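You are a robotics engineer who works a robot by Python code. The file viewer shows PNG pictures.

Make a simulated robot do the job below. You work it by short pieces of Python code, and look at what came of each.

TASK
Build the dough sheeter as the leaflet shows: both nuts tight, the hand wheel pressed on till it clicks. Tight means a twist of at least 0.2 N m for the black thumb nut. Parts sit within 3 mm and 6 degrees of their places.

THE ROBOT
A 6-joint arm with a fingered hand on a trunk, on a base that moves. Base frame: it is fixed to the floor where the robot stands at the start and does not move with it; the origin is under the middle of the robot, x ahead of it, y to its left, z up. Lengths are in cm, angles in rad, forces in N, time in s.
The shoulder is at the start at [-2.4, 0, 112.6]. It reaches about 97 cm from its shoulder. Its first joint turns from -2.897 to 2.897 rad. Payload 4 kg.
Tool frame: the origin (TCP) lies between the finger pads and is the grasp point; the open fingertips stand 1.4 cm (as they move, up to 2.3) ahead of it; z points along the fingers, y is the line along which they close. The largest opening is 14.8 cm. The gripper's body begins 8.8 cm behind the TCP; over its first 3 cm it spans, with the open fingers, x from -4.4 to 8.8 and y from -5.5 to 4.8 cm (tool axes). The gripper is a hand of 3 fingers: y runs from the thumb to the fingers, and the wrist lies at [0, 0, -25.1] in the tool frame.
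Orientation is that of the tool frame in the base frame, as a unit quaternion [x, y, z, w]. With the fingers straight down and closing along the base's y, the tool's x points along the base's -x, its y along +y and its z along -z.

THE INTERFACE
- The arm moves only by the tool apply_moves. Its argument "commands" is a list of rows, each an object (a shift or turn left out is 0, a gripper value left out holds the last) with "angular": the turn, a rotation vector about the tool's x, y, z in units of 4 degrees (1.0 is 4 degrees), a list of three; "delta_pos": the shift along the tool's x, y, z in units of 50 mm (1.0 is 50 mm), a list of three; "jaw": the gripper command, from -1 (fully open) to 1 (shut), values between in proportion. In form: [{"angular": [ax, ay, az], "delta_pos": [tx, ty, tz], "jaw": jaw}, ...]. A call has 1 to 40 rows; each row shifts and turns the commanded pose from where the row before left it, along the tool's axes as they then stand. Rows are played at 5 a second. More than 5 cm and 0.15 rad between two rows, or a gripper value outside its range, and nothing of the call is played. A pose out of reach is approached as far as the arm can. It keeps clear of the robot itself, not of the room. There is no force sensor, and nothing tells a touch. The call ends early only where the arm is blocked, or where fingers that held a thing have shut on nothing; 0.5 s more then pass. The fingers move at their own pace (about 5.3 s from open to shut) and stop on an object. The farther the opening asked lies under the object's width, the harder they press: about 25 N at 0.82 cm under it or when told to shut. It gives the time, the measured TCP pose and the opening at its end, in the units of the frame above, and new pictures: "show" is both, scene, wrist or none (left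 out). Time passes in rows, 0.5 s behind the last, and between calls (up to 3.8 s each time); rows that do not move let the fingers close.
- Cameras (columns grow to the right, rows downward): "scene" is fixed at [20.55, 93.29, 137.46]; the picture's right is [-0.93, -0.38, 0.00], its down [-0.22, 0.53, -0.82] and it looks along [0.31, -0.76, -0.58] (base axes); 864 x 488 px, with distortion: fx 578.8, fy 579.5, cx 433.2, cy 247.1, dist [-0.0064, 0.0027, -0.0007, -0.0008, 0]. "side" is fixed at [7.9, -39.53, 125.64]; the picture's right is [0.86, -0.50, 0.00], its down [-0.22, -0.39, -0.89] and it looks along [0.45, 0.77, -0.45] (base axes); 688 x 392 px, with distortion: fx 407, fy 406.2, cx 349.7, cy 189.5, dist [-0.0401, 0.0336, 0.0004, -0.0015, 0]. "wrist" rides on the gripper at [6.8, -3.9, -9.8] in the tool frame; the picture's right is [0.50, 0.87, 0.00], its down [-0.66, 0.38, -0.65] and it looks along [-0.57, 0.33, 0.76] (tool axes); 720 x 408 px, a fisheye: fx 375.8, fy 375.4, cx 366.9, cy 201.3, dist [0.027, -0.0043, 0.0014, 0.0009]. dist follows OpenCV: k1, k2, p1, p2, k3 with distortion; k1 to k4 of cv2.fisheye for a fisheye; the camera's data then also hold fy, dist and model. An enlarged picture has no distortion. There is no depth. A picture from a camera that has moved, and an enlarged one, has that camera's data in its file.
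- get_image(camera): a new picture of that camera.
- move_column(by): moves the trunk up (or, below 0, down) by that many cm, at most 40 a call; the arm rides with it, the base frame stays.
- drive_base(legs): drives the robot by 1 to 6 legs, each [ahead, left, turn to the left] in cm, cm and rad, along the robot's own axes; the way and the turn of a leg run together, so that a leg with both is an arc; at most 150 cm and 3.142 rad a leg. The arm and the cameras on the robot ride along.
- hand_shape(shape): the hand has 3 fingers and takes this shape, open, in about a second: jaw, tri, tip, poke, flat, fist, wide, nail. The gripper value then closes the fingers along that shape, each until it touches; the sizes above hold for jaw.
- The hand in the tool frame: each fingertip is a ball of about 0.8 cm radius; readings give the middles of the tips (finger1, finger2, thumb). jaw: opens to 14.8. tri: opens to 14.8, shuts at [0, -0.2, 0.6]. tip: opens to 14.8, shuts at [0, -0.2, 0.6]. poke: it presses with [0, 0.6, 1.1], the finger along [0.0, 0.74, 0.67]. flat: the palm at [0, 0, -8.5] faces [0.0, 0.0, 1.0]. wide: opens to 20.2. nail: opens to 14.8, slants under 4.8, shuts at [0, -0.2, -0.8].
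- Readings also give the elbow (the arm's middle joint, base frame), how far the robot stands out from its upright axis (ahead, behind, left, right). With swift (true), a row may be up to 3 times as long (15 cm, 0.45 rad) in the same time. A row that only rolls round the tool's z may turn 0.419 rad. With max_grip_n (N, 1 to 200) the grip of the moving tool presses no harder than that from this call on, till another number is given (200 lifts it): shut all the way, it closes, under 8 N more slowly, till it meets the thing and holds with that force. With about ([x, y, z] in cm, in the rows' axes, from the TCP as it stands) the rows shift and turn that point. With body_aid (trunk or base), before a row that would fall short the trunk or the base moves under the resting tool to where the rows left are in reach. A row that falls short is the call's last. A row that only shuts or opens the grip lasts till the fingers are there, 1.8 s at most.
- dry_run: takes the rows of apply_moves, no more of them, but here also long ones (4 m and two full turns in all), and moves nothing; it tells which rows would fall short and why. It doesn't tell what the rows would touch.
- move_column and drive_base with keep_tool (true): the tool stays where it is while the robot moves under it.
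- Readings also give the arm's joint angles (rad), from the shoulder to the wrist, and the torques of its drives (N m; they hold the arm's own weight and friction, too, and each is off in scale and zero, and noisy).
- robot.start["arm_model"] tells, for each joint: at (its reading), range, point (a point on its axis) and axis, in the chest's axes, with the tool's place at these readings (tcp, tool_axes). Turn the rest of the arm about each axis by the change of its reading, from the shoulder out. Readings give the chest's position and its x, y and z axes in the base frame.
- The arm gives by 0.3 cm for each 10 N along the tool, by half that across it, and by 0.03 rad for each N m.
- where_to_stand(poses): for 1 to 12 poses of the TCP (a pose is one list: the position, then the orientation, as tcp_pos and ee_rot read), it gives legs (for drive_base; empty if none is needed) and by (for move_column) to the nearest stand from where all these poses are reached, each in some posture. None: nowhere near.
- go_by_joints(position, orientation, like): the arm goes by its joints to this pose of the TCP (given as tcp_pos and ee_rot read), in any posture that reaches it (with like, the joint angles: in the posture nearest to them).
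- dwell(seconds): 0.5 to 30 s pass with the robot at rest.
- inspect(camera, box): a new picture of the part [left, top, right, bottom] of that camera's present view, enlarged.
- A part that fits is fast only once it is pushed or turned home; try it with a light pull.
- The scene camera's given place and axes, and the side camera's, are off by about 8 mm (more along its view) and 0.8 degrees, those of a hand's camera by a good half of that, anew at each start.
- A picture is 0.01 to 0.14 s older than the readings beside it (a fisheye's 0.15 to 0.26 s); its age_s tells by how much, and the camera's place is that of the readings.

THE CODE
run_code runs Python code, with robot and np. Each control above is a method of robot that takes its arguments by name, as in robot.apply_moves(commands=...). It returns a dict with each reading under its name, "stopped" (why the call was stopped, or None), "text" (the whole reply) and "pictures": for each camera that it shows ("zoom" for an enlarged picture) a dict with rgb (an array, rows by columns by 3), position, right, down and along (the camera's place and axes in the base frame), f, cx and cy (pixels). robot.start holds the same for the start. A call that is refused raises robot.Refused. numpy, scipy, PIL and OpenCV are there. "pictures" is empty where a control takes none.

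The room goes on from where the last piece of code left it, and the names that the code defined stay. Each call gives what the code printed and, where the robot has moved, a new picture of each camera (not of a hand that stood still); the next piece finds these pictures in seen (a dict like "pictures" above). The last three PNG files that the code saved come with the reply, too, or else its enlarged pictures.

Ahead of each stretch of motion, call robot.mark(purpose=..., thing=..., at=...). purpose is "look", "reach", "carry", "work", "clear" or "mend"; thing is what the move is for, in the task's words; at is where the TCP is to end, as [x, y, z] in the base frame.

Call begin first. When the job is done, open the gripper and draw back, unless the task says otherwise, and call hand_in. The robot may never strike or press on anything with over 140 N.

Request:
begin()

```text
The code runs in /workdir/runs/start0.
clock: 0.0
tcp_pos: [39.5, -5.21, 106.36]
ee_rot: [0.0, 1.0, 0.0, 0.0]
opening: 14.79
shape: jaw
fingertips: [[7.08, 4.12, 0.59], [-7.02, 4.1, 0.62], [0.02, -8.19, 0.57]]
joint angles: [0.131, 0.091, 0.0, 1.965, 0.021, 0.955, -1.714]
joint torques: [-0.27, -13.04, -0.07, -6.98, -0.01, 0.08, -0.05]
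elbow: [9.75, -1.17, 148.64]
trunk travel left (down, up): [-27.6, 4.1]
robot x, y, heading: [-0.33, 0.05, 0.004]
stands out: [47.9, 27.7, 36.6, 26.0]
chest position: [-5.44, 0.09, 113.05]
chest axes: [[0.9913, 0.0, -0.1314], [0.0, 1.0, 0.0], [0.1314, 0.0, 0.9913]]
at 0 s; pictures: scene, wrist, side
```

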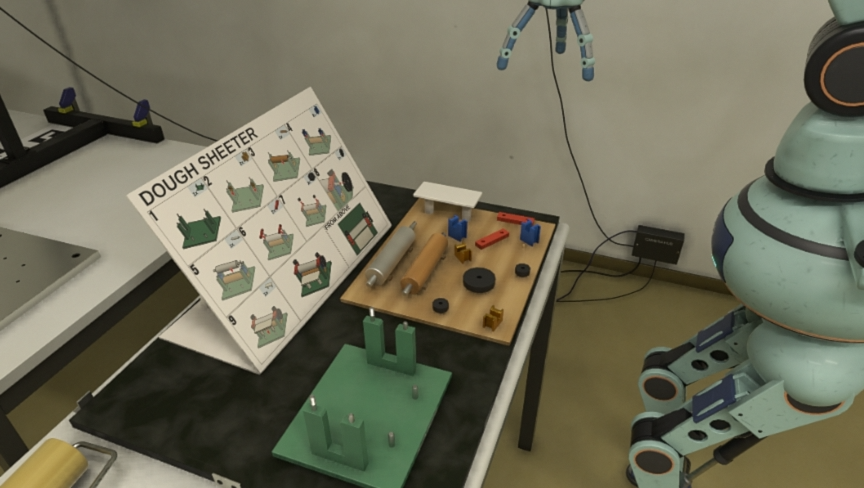

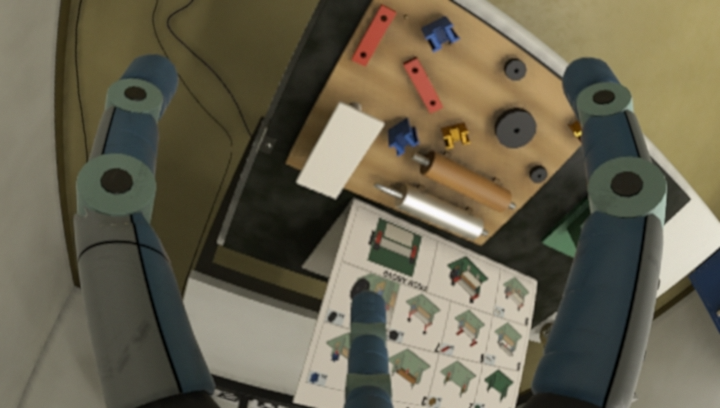

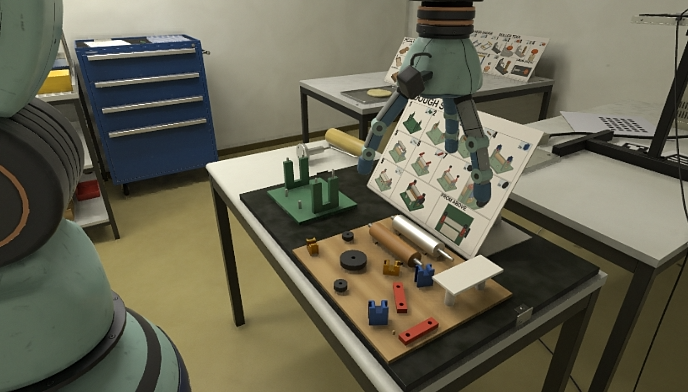

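```python
from PIL import Image
import cv2, os
print(os.getcwd())
print({k:v for k,v in robot.start.items() if k not in('pictures',)})
def save(p,name):
    Image.fromarray(np.asarray(p['rgb']).astype('uint8')).save(name)
r=robot.inspect(camera='scene',box=[120,80,400,380]); z=r['pictures']['zoom']; print({k:(v if k!='rgb' else v.shape) for k,v in z.items()}); save(z,'a.png')
r=robot.inspect(camera='scene',box=[330,170,570,350]); save(r['pictures']['zoom'],'b.png')
r=robot.inspect(camera='scene',box=[260,295,470,488]); save(r['pictures']['zoom'],'c.png')
print(r['text'])
```

```text
/workdir/runs/start0
{'stopped': None, 'text': 'clock: 0.0\ntcp_pos: [39.5, -5.21, 106.36]\nee_rot: [0.0, 1.0, 0.0, 0.0]\nopening: 14.79\nshape: jaw\nfingertips: [[7.08, 4.12, 0.59], [-7.02, 4.1, 0.62], [0.02, -8.19, 0.57]]\njoint angles: [0.131, 0.091, 0.0, 1.965, 0.021, 0.955, -1.714]\njoint torques: [-0.27, -13.04, -0.07, -6.98, -0.01, 0.08, -0.05]\nelbow: [9.75, -1.17, 148.64]\ntrunk travel left (down, up): [-27.6, 4.1]\nrobot x, y, heading: [-0.33, 0.05, 0.004]\nstands out: [47.9, 27.7, 36.6, 26.0]\nchest position: [-5.44, 0.09, 113.05]\nchest axes: [[0.9913, 0.0, -0.1314], [0.0, 1.0, 0.0], [0.1314, 0.0, 0.9913]]', 'clock': 0.0, 'tcp_pos': [39.5, -5.21, 106.36], 'ee_rot': [0.0, 1.0, 0.0, 0.0], 'opening': 14.79, 'shape': 'jaw', 'fingertips': [[7.08, 4.12, 0.59], [-7.02, 4.1, 0.62], [0.02, -8.19, 0.57]], 'joint angles': [0.131, 0.091, 0.0, 1.965, 0.021, 0.955, -1.714], 'joint torques': [-0.27, -13.04, -0.07, -6.98, -0.01, 0.08, -0.05], 'elbow': [9.75, -1.17, 148.64], 'trunk travel left (down, up)': [-27.6, 4.1], 'robot x, y, heading': [-0.33, 0.05, 0.004], 'stands out': [47.9, 27.7, 36.6, 26.0], 'chest position': [-5.44, 0.09, 113.05], 'chest axes': [[0.9913, 0.0, -0.1314], [0.0, 1.0, 0.0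], [0.1314, 0.0, 0.9913]], 'arm_model': {'at': [0.13142, 0.09058, 0.0, 1.96542, 0.02112, 0.95487, -1.71339], 'range': [[-2.86234, 2.86234], [-1.46608, 2.05949], [0.0, 0.0], [0.03491, 2.56563], [-2.86234, 2.86234], [-2.00713, 2.00713], [-3.00197, 3.00197]], 'point': [[3.0, 0.0, -16.75], [3.0, 0.0, 0.0], [4.01, -0.13, 11.19], [10.11, -0.94, 36.94], [21.57, -2.46, 35.15], [42.18, -5.18, 24.18], [43.1, -5.18, 17.24]], 'axis': [[0.0, 0.0, -1.0], [0.1311, 0.9914, 0.0], [0.0, 0.0, 0.0], [0.1311, 0.9914, 0.0], [0.8769, -0.116, -0.4665], [0.1408, 0.9899, 0.0187], [0.1315, 0.0, -0.9913]], 'slides': [False, False, False, False, False, False, False], 'tcp': [45.47, -5.18, -0.67], 'tool_axes': [[-0.9913, 0.0, -0.1315], [0.0, 1.0, 0.0], [0.1315, 0.0, -0.9913]]}}
{'position': array([ 20.55,  93.29, 137.46]), 'right': array([-0.9256, -0.3786,  0.    ]), 'down': array([-0.2182,  0.5334, -0.8172]), 'along': array([ 0.3094, -0.7564, -0.5763]), 'f': 938.7, 'cx': 713.0, 'cy': 270.5, 'age_s': 0.104, 'rgb': (486, 864, 3)}
2.52 times; it has an f, cx and cy of its own
at 0 s; pictures: a.png, b.png, c.png
```

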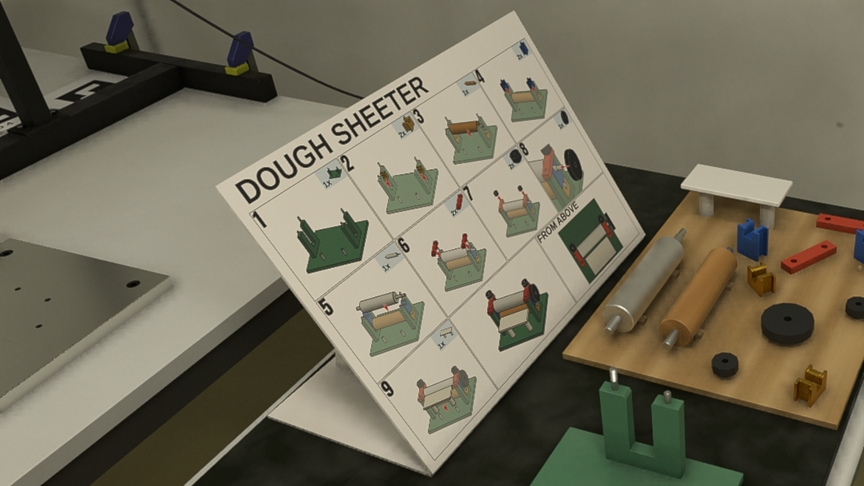

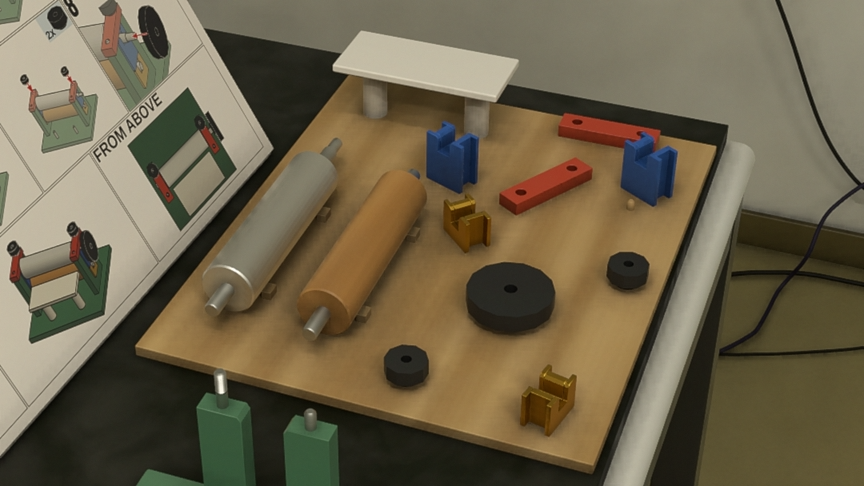

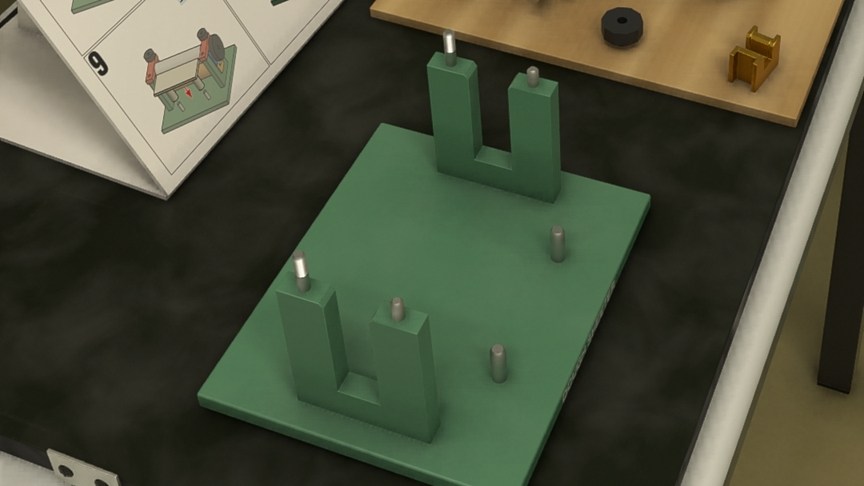

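```python
def zoom(cam,box):
    r=robot.inspect(camera=cam,box=[int(b) for b in box]); return r['pictures']['zoom']
def ray(p,u,v):
    d=np.array(p['along'])+np.array(p['right'])*(u-p['cx'])/p['f']+np.array(p['down'])*(v-p['cy'])/p['f']
    return d/np.linalg.norm(d)
def proj(p,X):
    X=np.asarray(X,float)-np.array(p['position']); z=X@np.array(p['along'])
    return np.stack([p['cx']+p['f']*(X@np.array(p['right']))/z, p['cy']+p['f']*(X@np.array(p['down']))/z],-1)
z0=zoom('scene',[120,80,400,380])
corn=np.array([[216,186],[516,11],[647,237],[431,473]],float)
cn=(corn-[z0['cx'],z0['cy']])/z0['f']
W,H=2400,1900
Hn=cv2.getPerspectiveTransform(np.float32([[0,0],[W,0],[W,H],[0,H]]),np.float32(cn))
out=np.zeros((H,W,3),np.float32);wt=np.zeros((H,W),np.float32)
for x in range(115,400,100):
  for y in range(75,380,60):
    z=zoom('scene',[x,y,x+144,y+81])
    K=np.array([[z['f'],0,z['cx']],[0,z['f'],z['cy']],[0,0,1]])
    im=cv2.warpPerspective(z['rgb'].astype(np.float32),K@Hn,(W,H),flags=cv2.WARP_INVERSE_MAP|cv2.INTER_CUBIC)
    m=np.zeros(z['rgb'].shape[:2],np.float32);m[4:-4,4:-4]=1
    m=cv2.warpPerspective(m,K@Hn,(W,H),flags=cv2.WARP_INVERSE_MAP)
    out+=im*m[...,None];wt+=m
leaf=np.clip(out/np.maximum(wt,1e-3)[...,None]*1.2,0,255).astype('uint8')
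Image.fromarray(leaf[250:1400,:1250]).save('a.png');Image.fromarray(leaf[250:1400,1150:]).save('b.png');Image.fromarray(leaf[1250:]).resize((1800,487)).save('c.png')
```

```text
at 0 s; pictures: a.png, b.png, c.png
```

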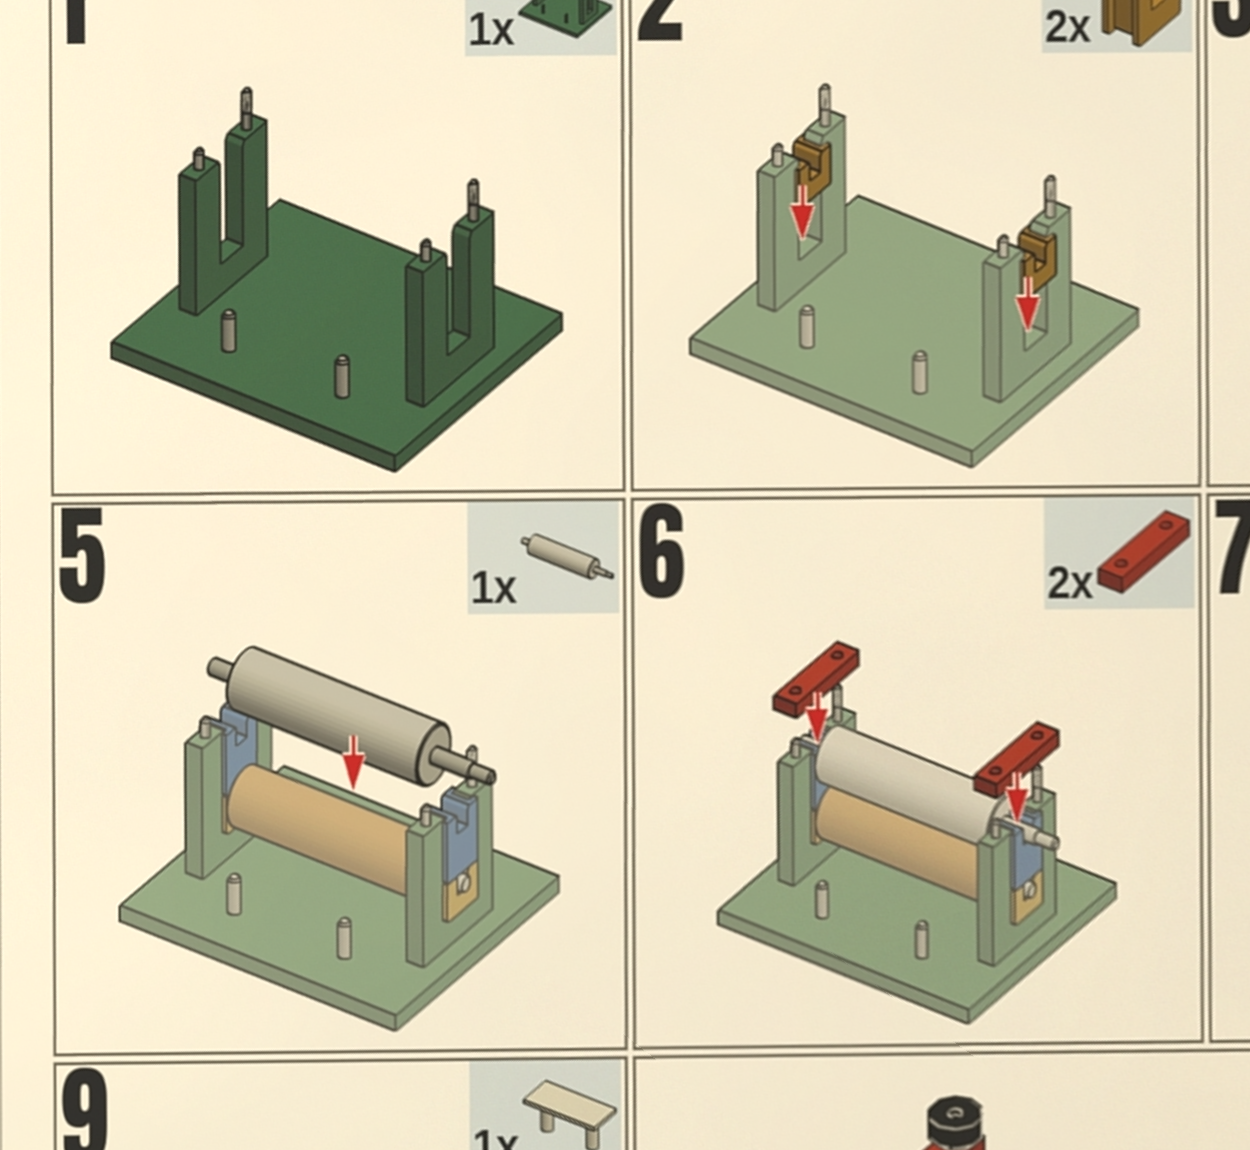

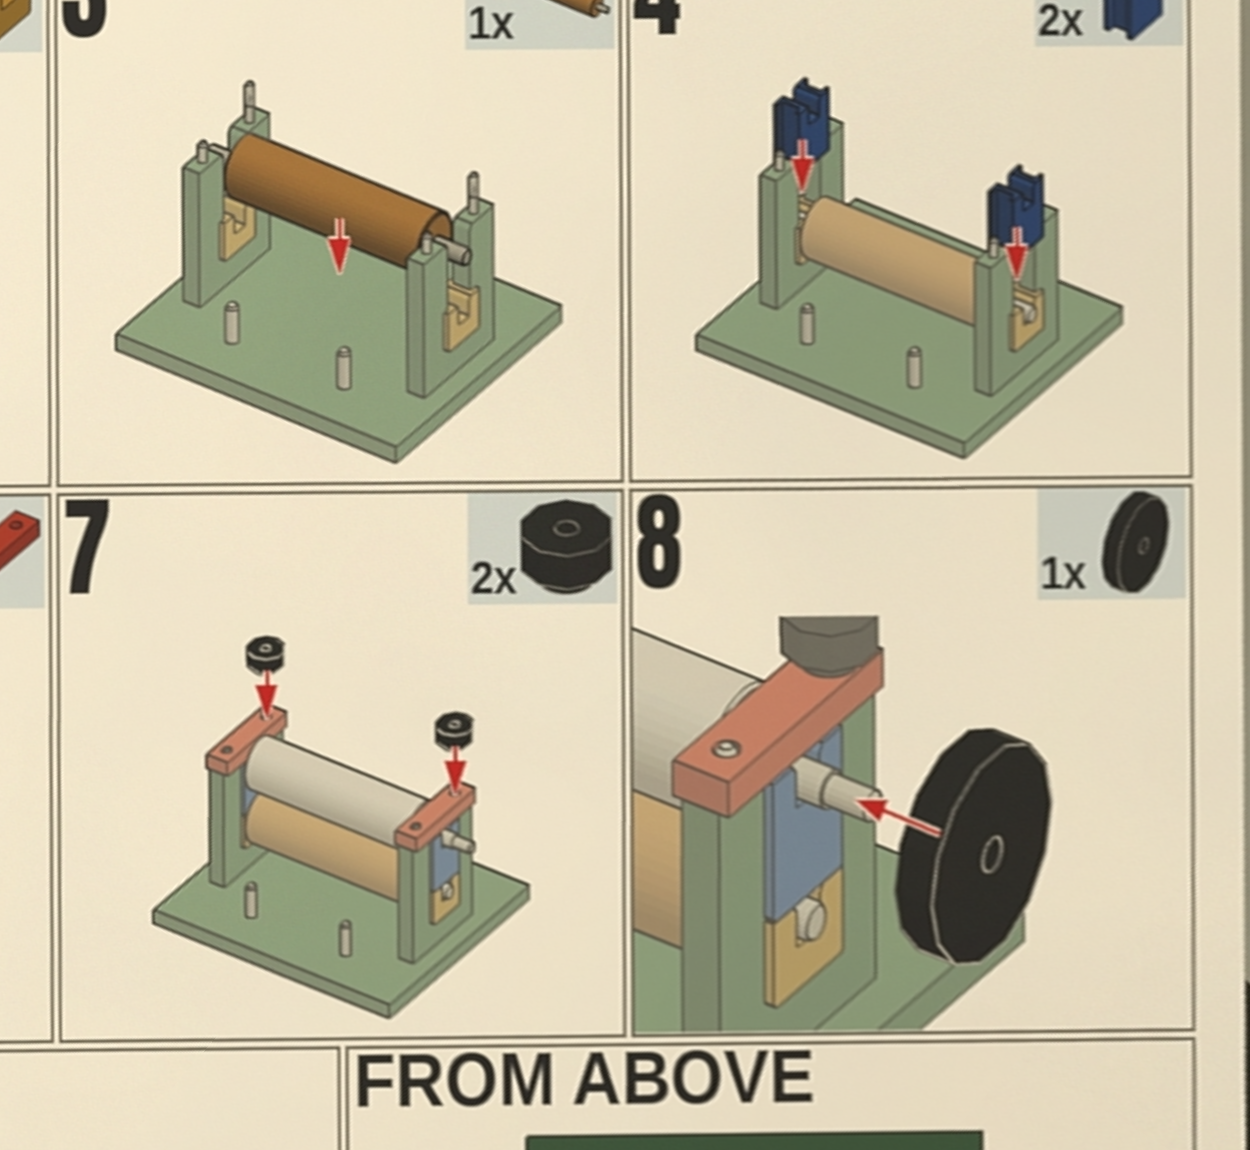

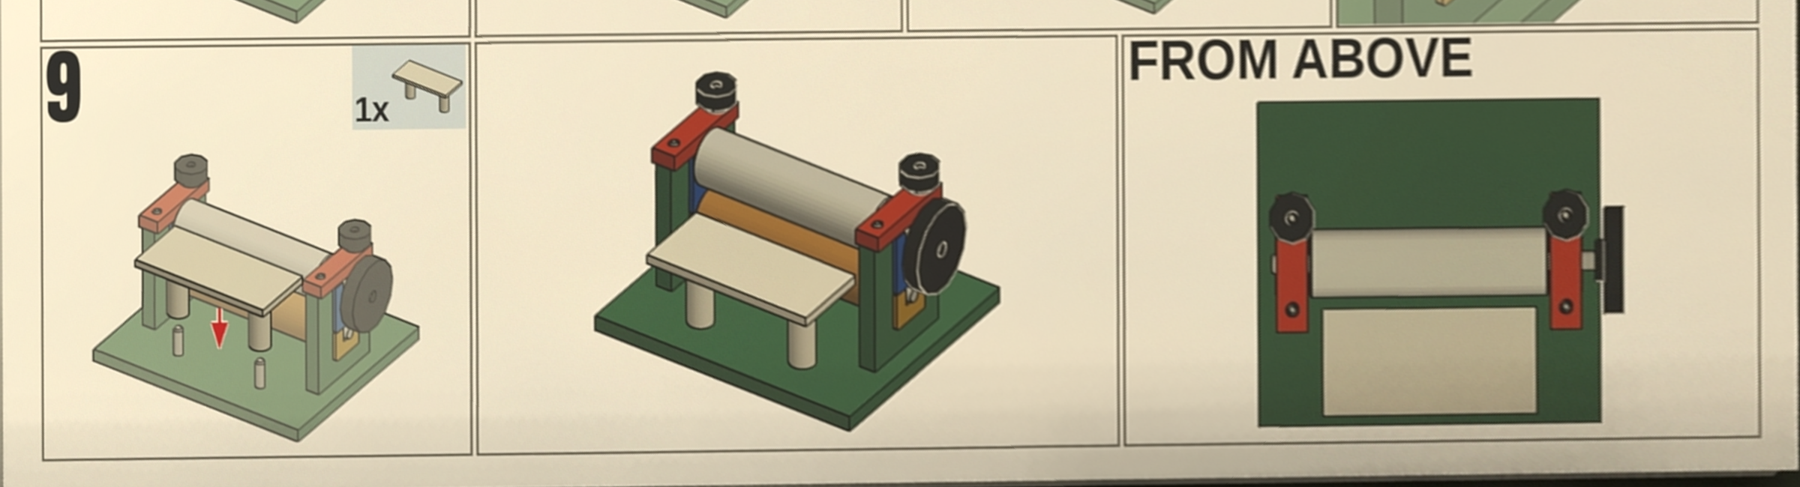

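```python
Z={}
Z['s1']=zoom('scene',[430,200,574,281]); Z['s2']=zoom('scene',[400,255,544,336]); Z['s3']=zoom('scene',[345,215,489,296])
def saveup(p,name,k=2):
    im=Image.fromarray(np.asarray(p['rgb']).astype('uint8')); im.resize((int(im.width*k),int(im.height*k)),Image.BICUBIC).save(name)
for k,n in zip(['s1','s2','s3'],'abc'): saveup(Z[k],n+'.png'); print(Z[k]['f'],Z[k]['rgb'].shape)
```

```text
3470.3 (486, 864, 3)
3470.3 (486, 864, 3)
3472.2 (486, 864, 3)
at 0 s; pictures: a.png, b.png, c.png
```

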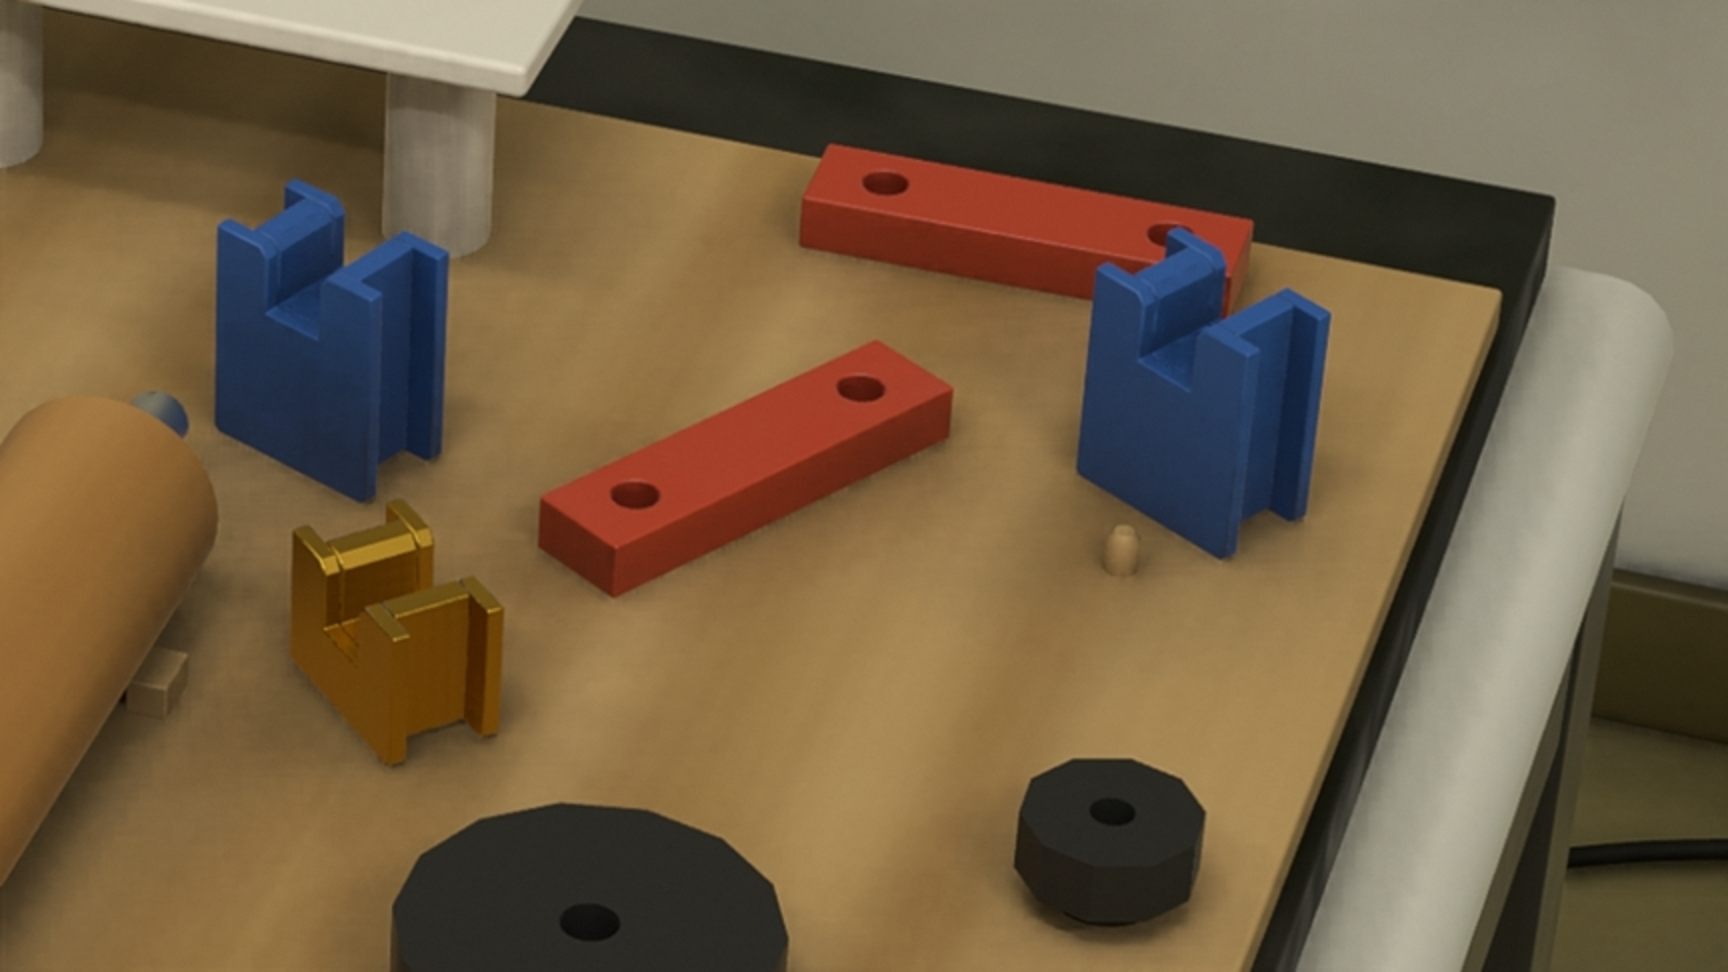

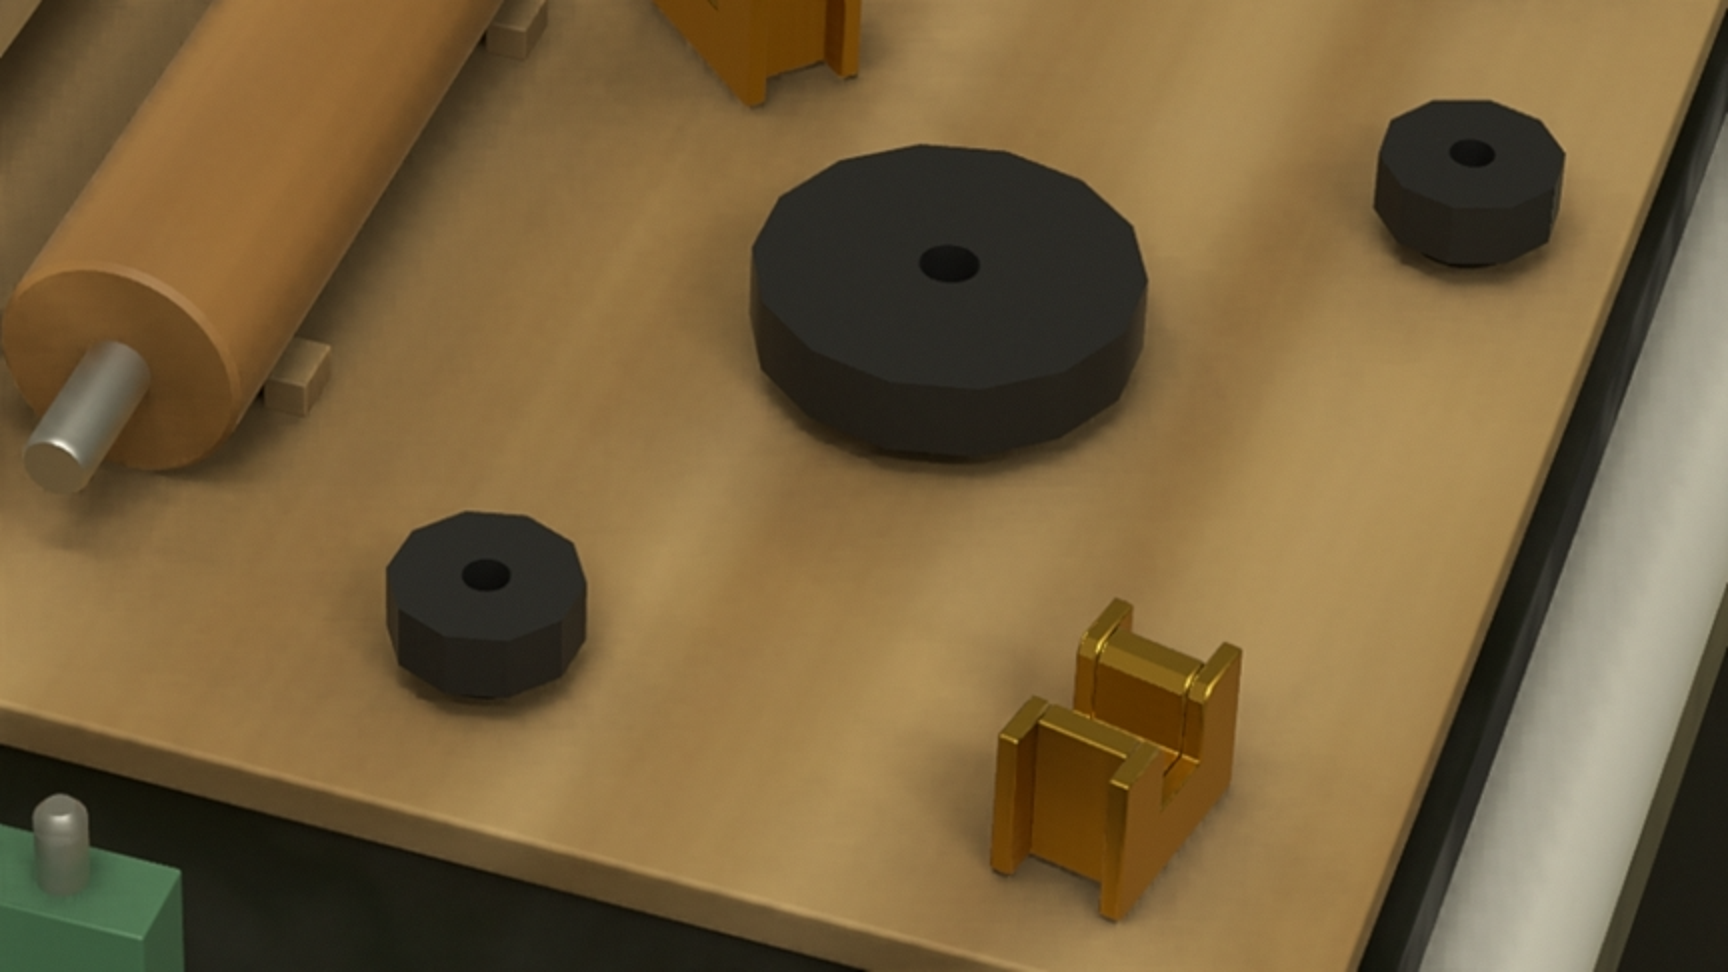

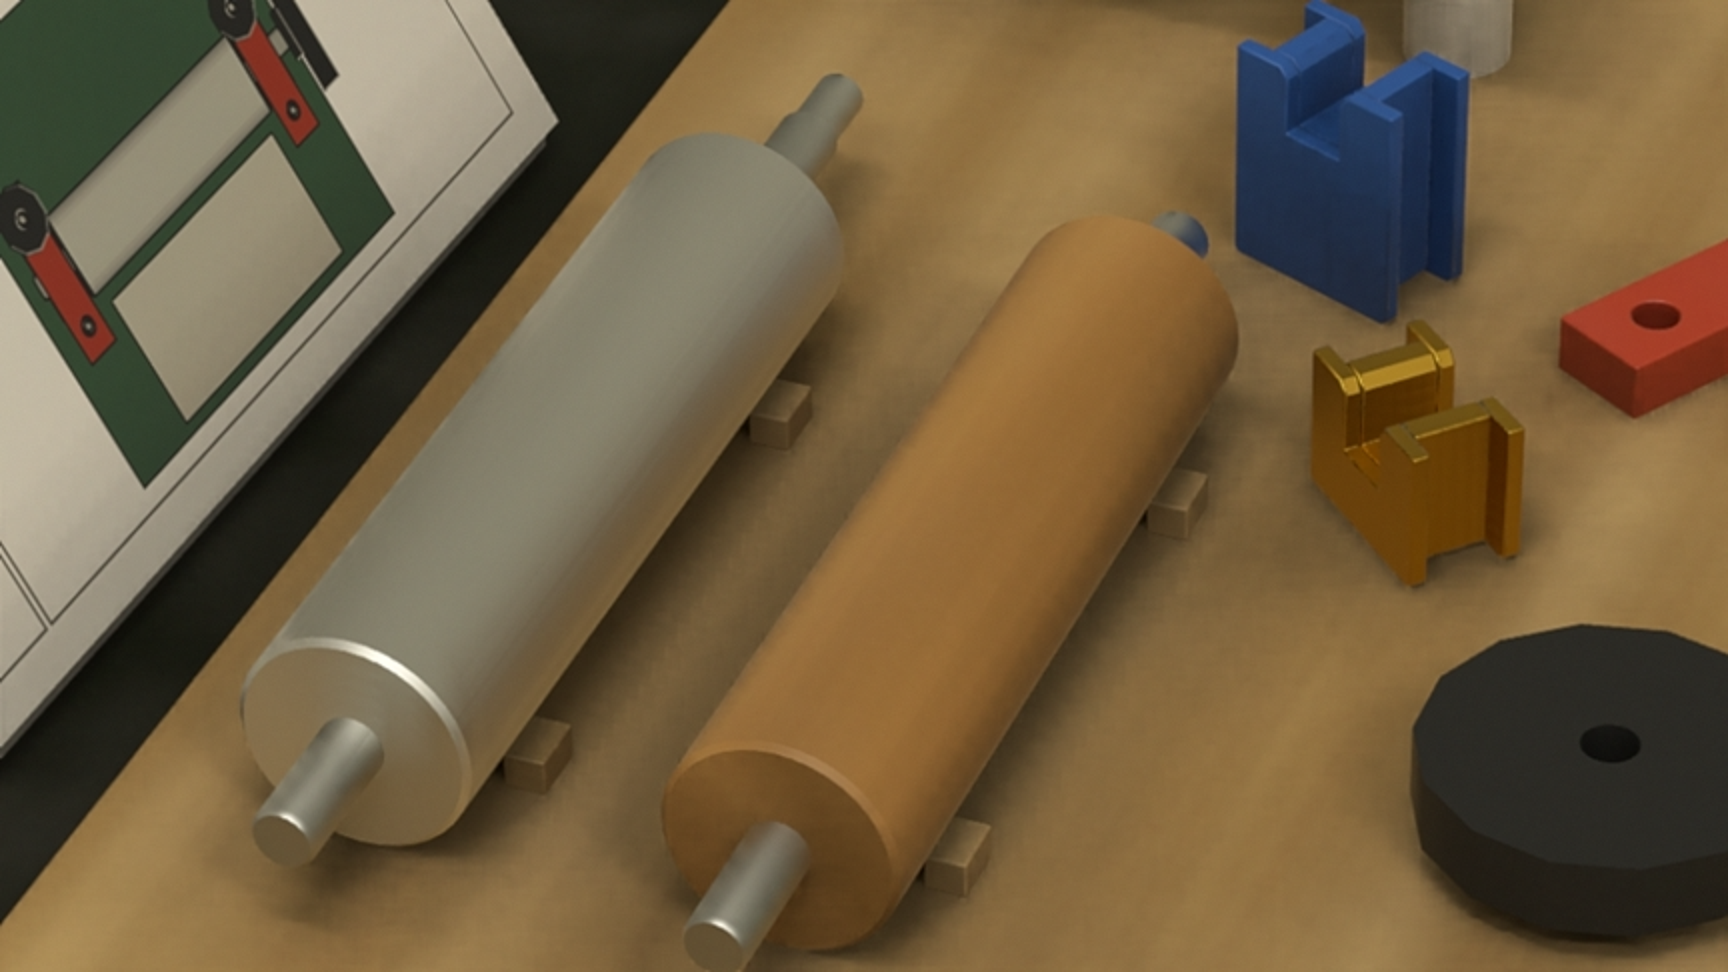

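```python
Z['d1']=zoom('side',[255,150,395,230]); Z['d2']=zoom('side',[285,205,465,307]); Z['d3']=zoom('side',[340,250,540,364])
for k,n in zip(['d1','d2','d3'],'abc'): saveup(Z[k],n+'.png'); print(Z[k]['f'],Z[k]['rgb'].shape)
```

```text
1970.4 (389, 688, 3)
1536.1 (389, 688, 3)
1360.5 (389, 688, 3)
at 0 s; pictures: a.png, b.png, c.png
```

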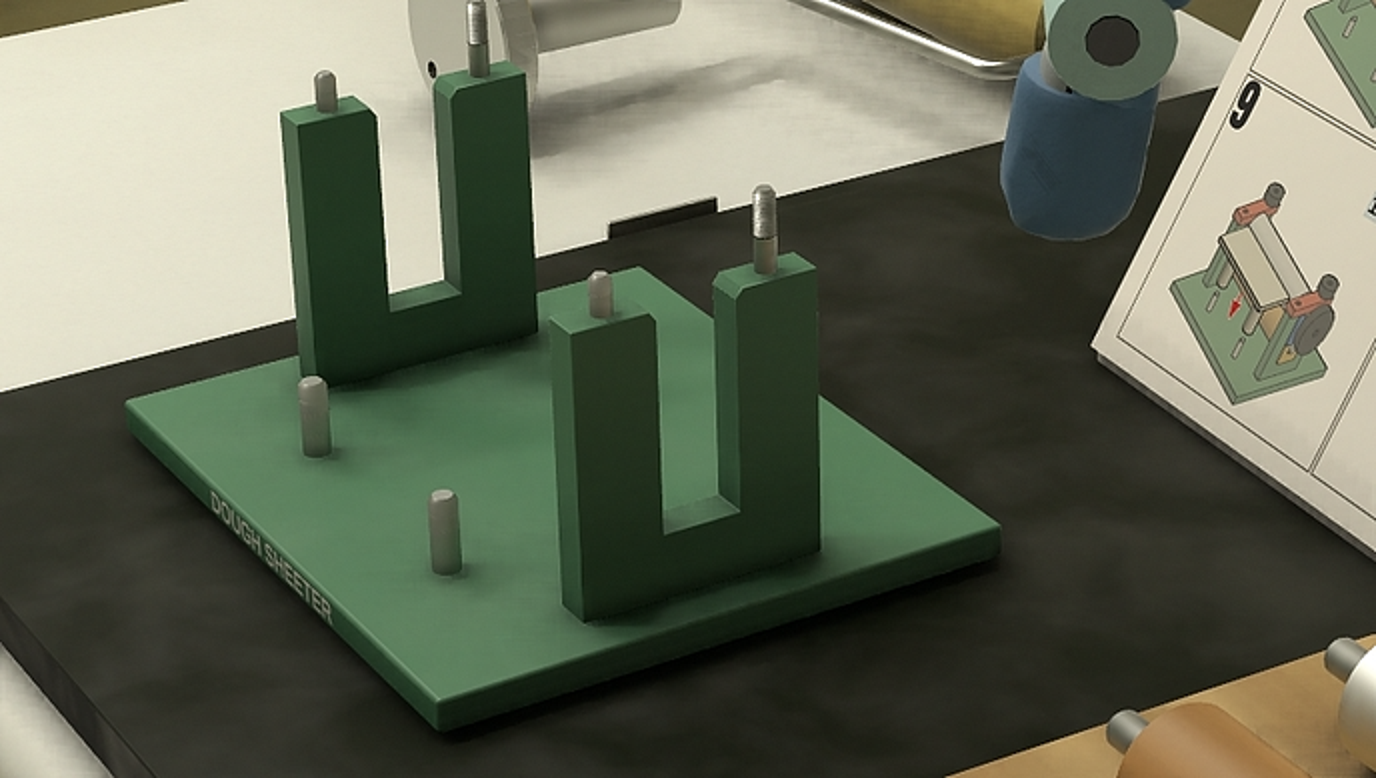

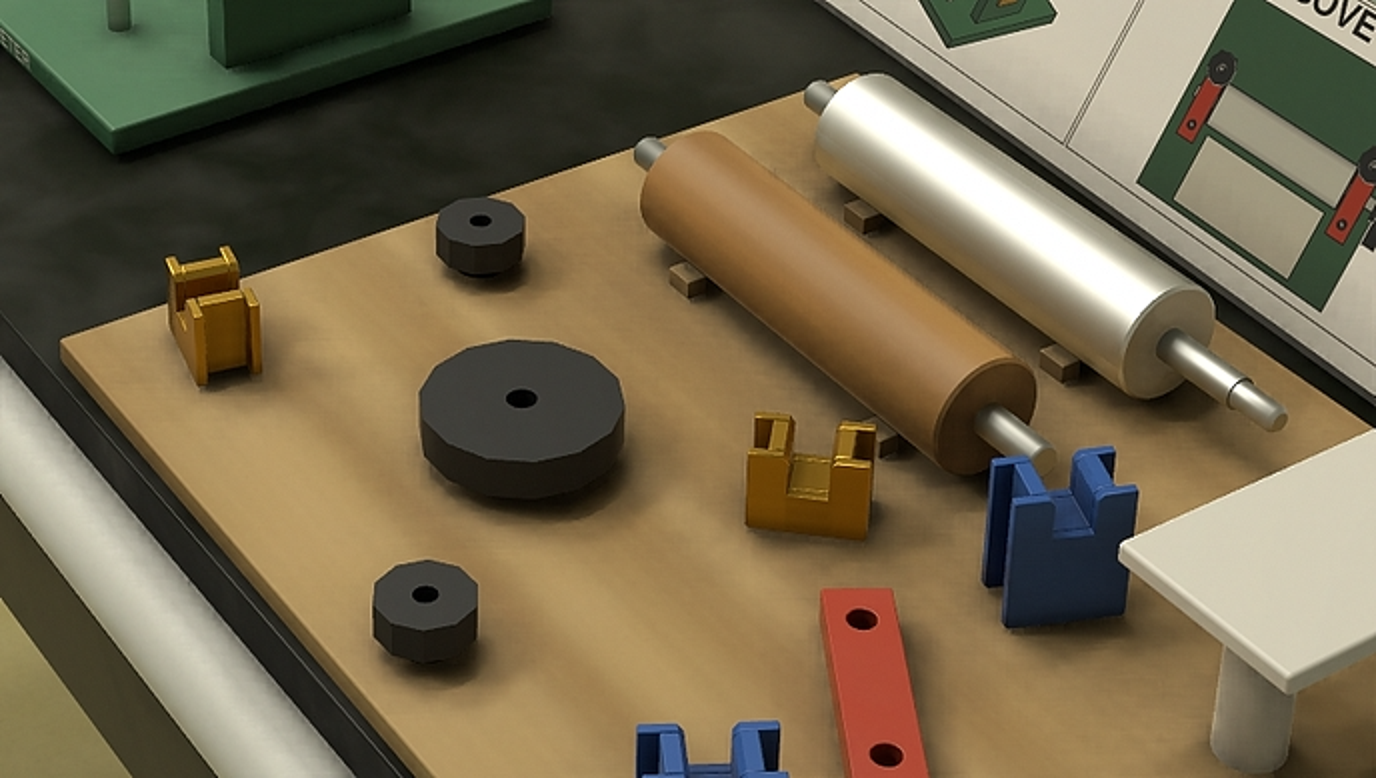

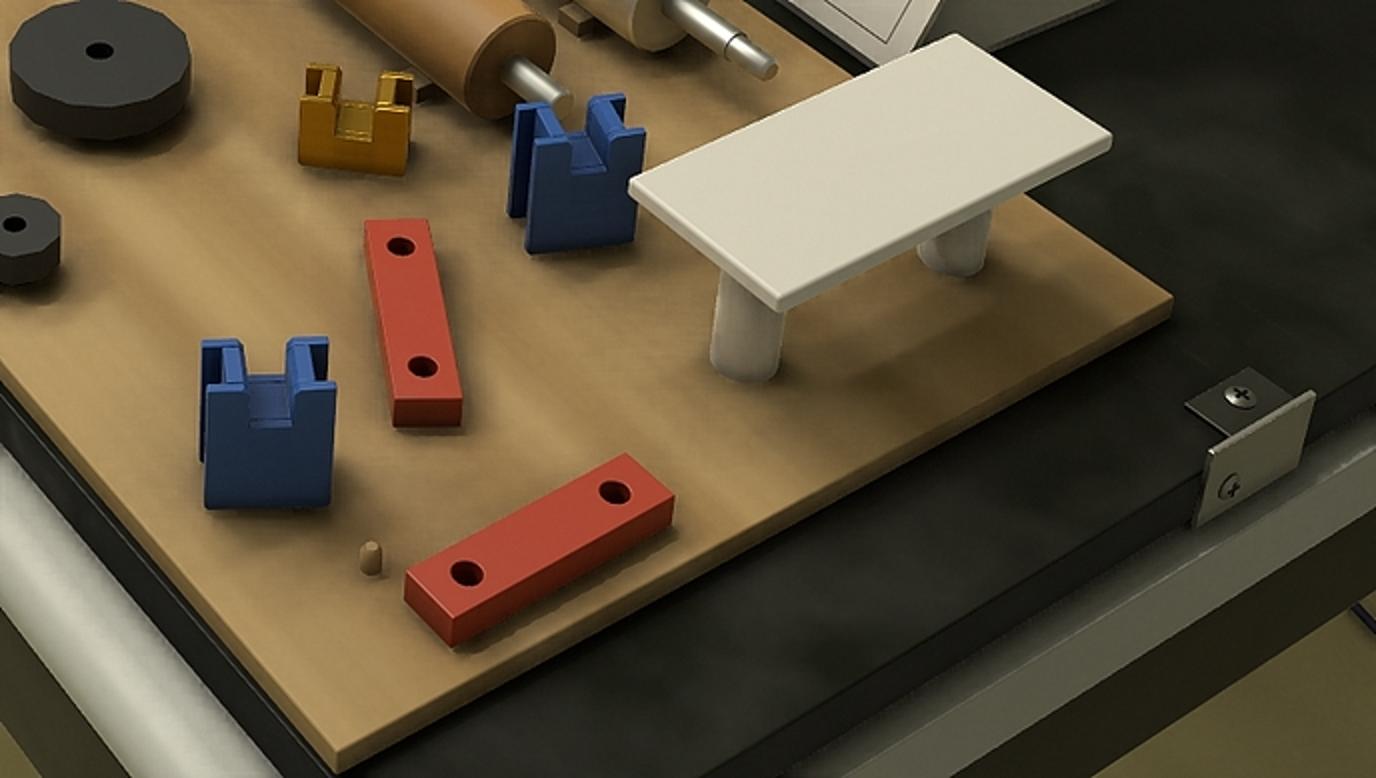

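```python
Z['s4']=zoom('scene',[315,300,459,381]); Z['s5']=zoom('scene',[265,380,457,488]); Z['s6']=zoom('scene',[390,170,534,251])
for k,n in zip(['s4','s5','s6'],'abc'): saveup(Z[k],n+'.png'); print(Z[k]['f'],Z[k]['rgb'].shape)
```

```text
3472.2 (486, 864, 3)
2599.4 (486, 864, 3)
3472.2 (486, 864, 3)
at 0 s; pictures: a.png, b.png, c.png
```

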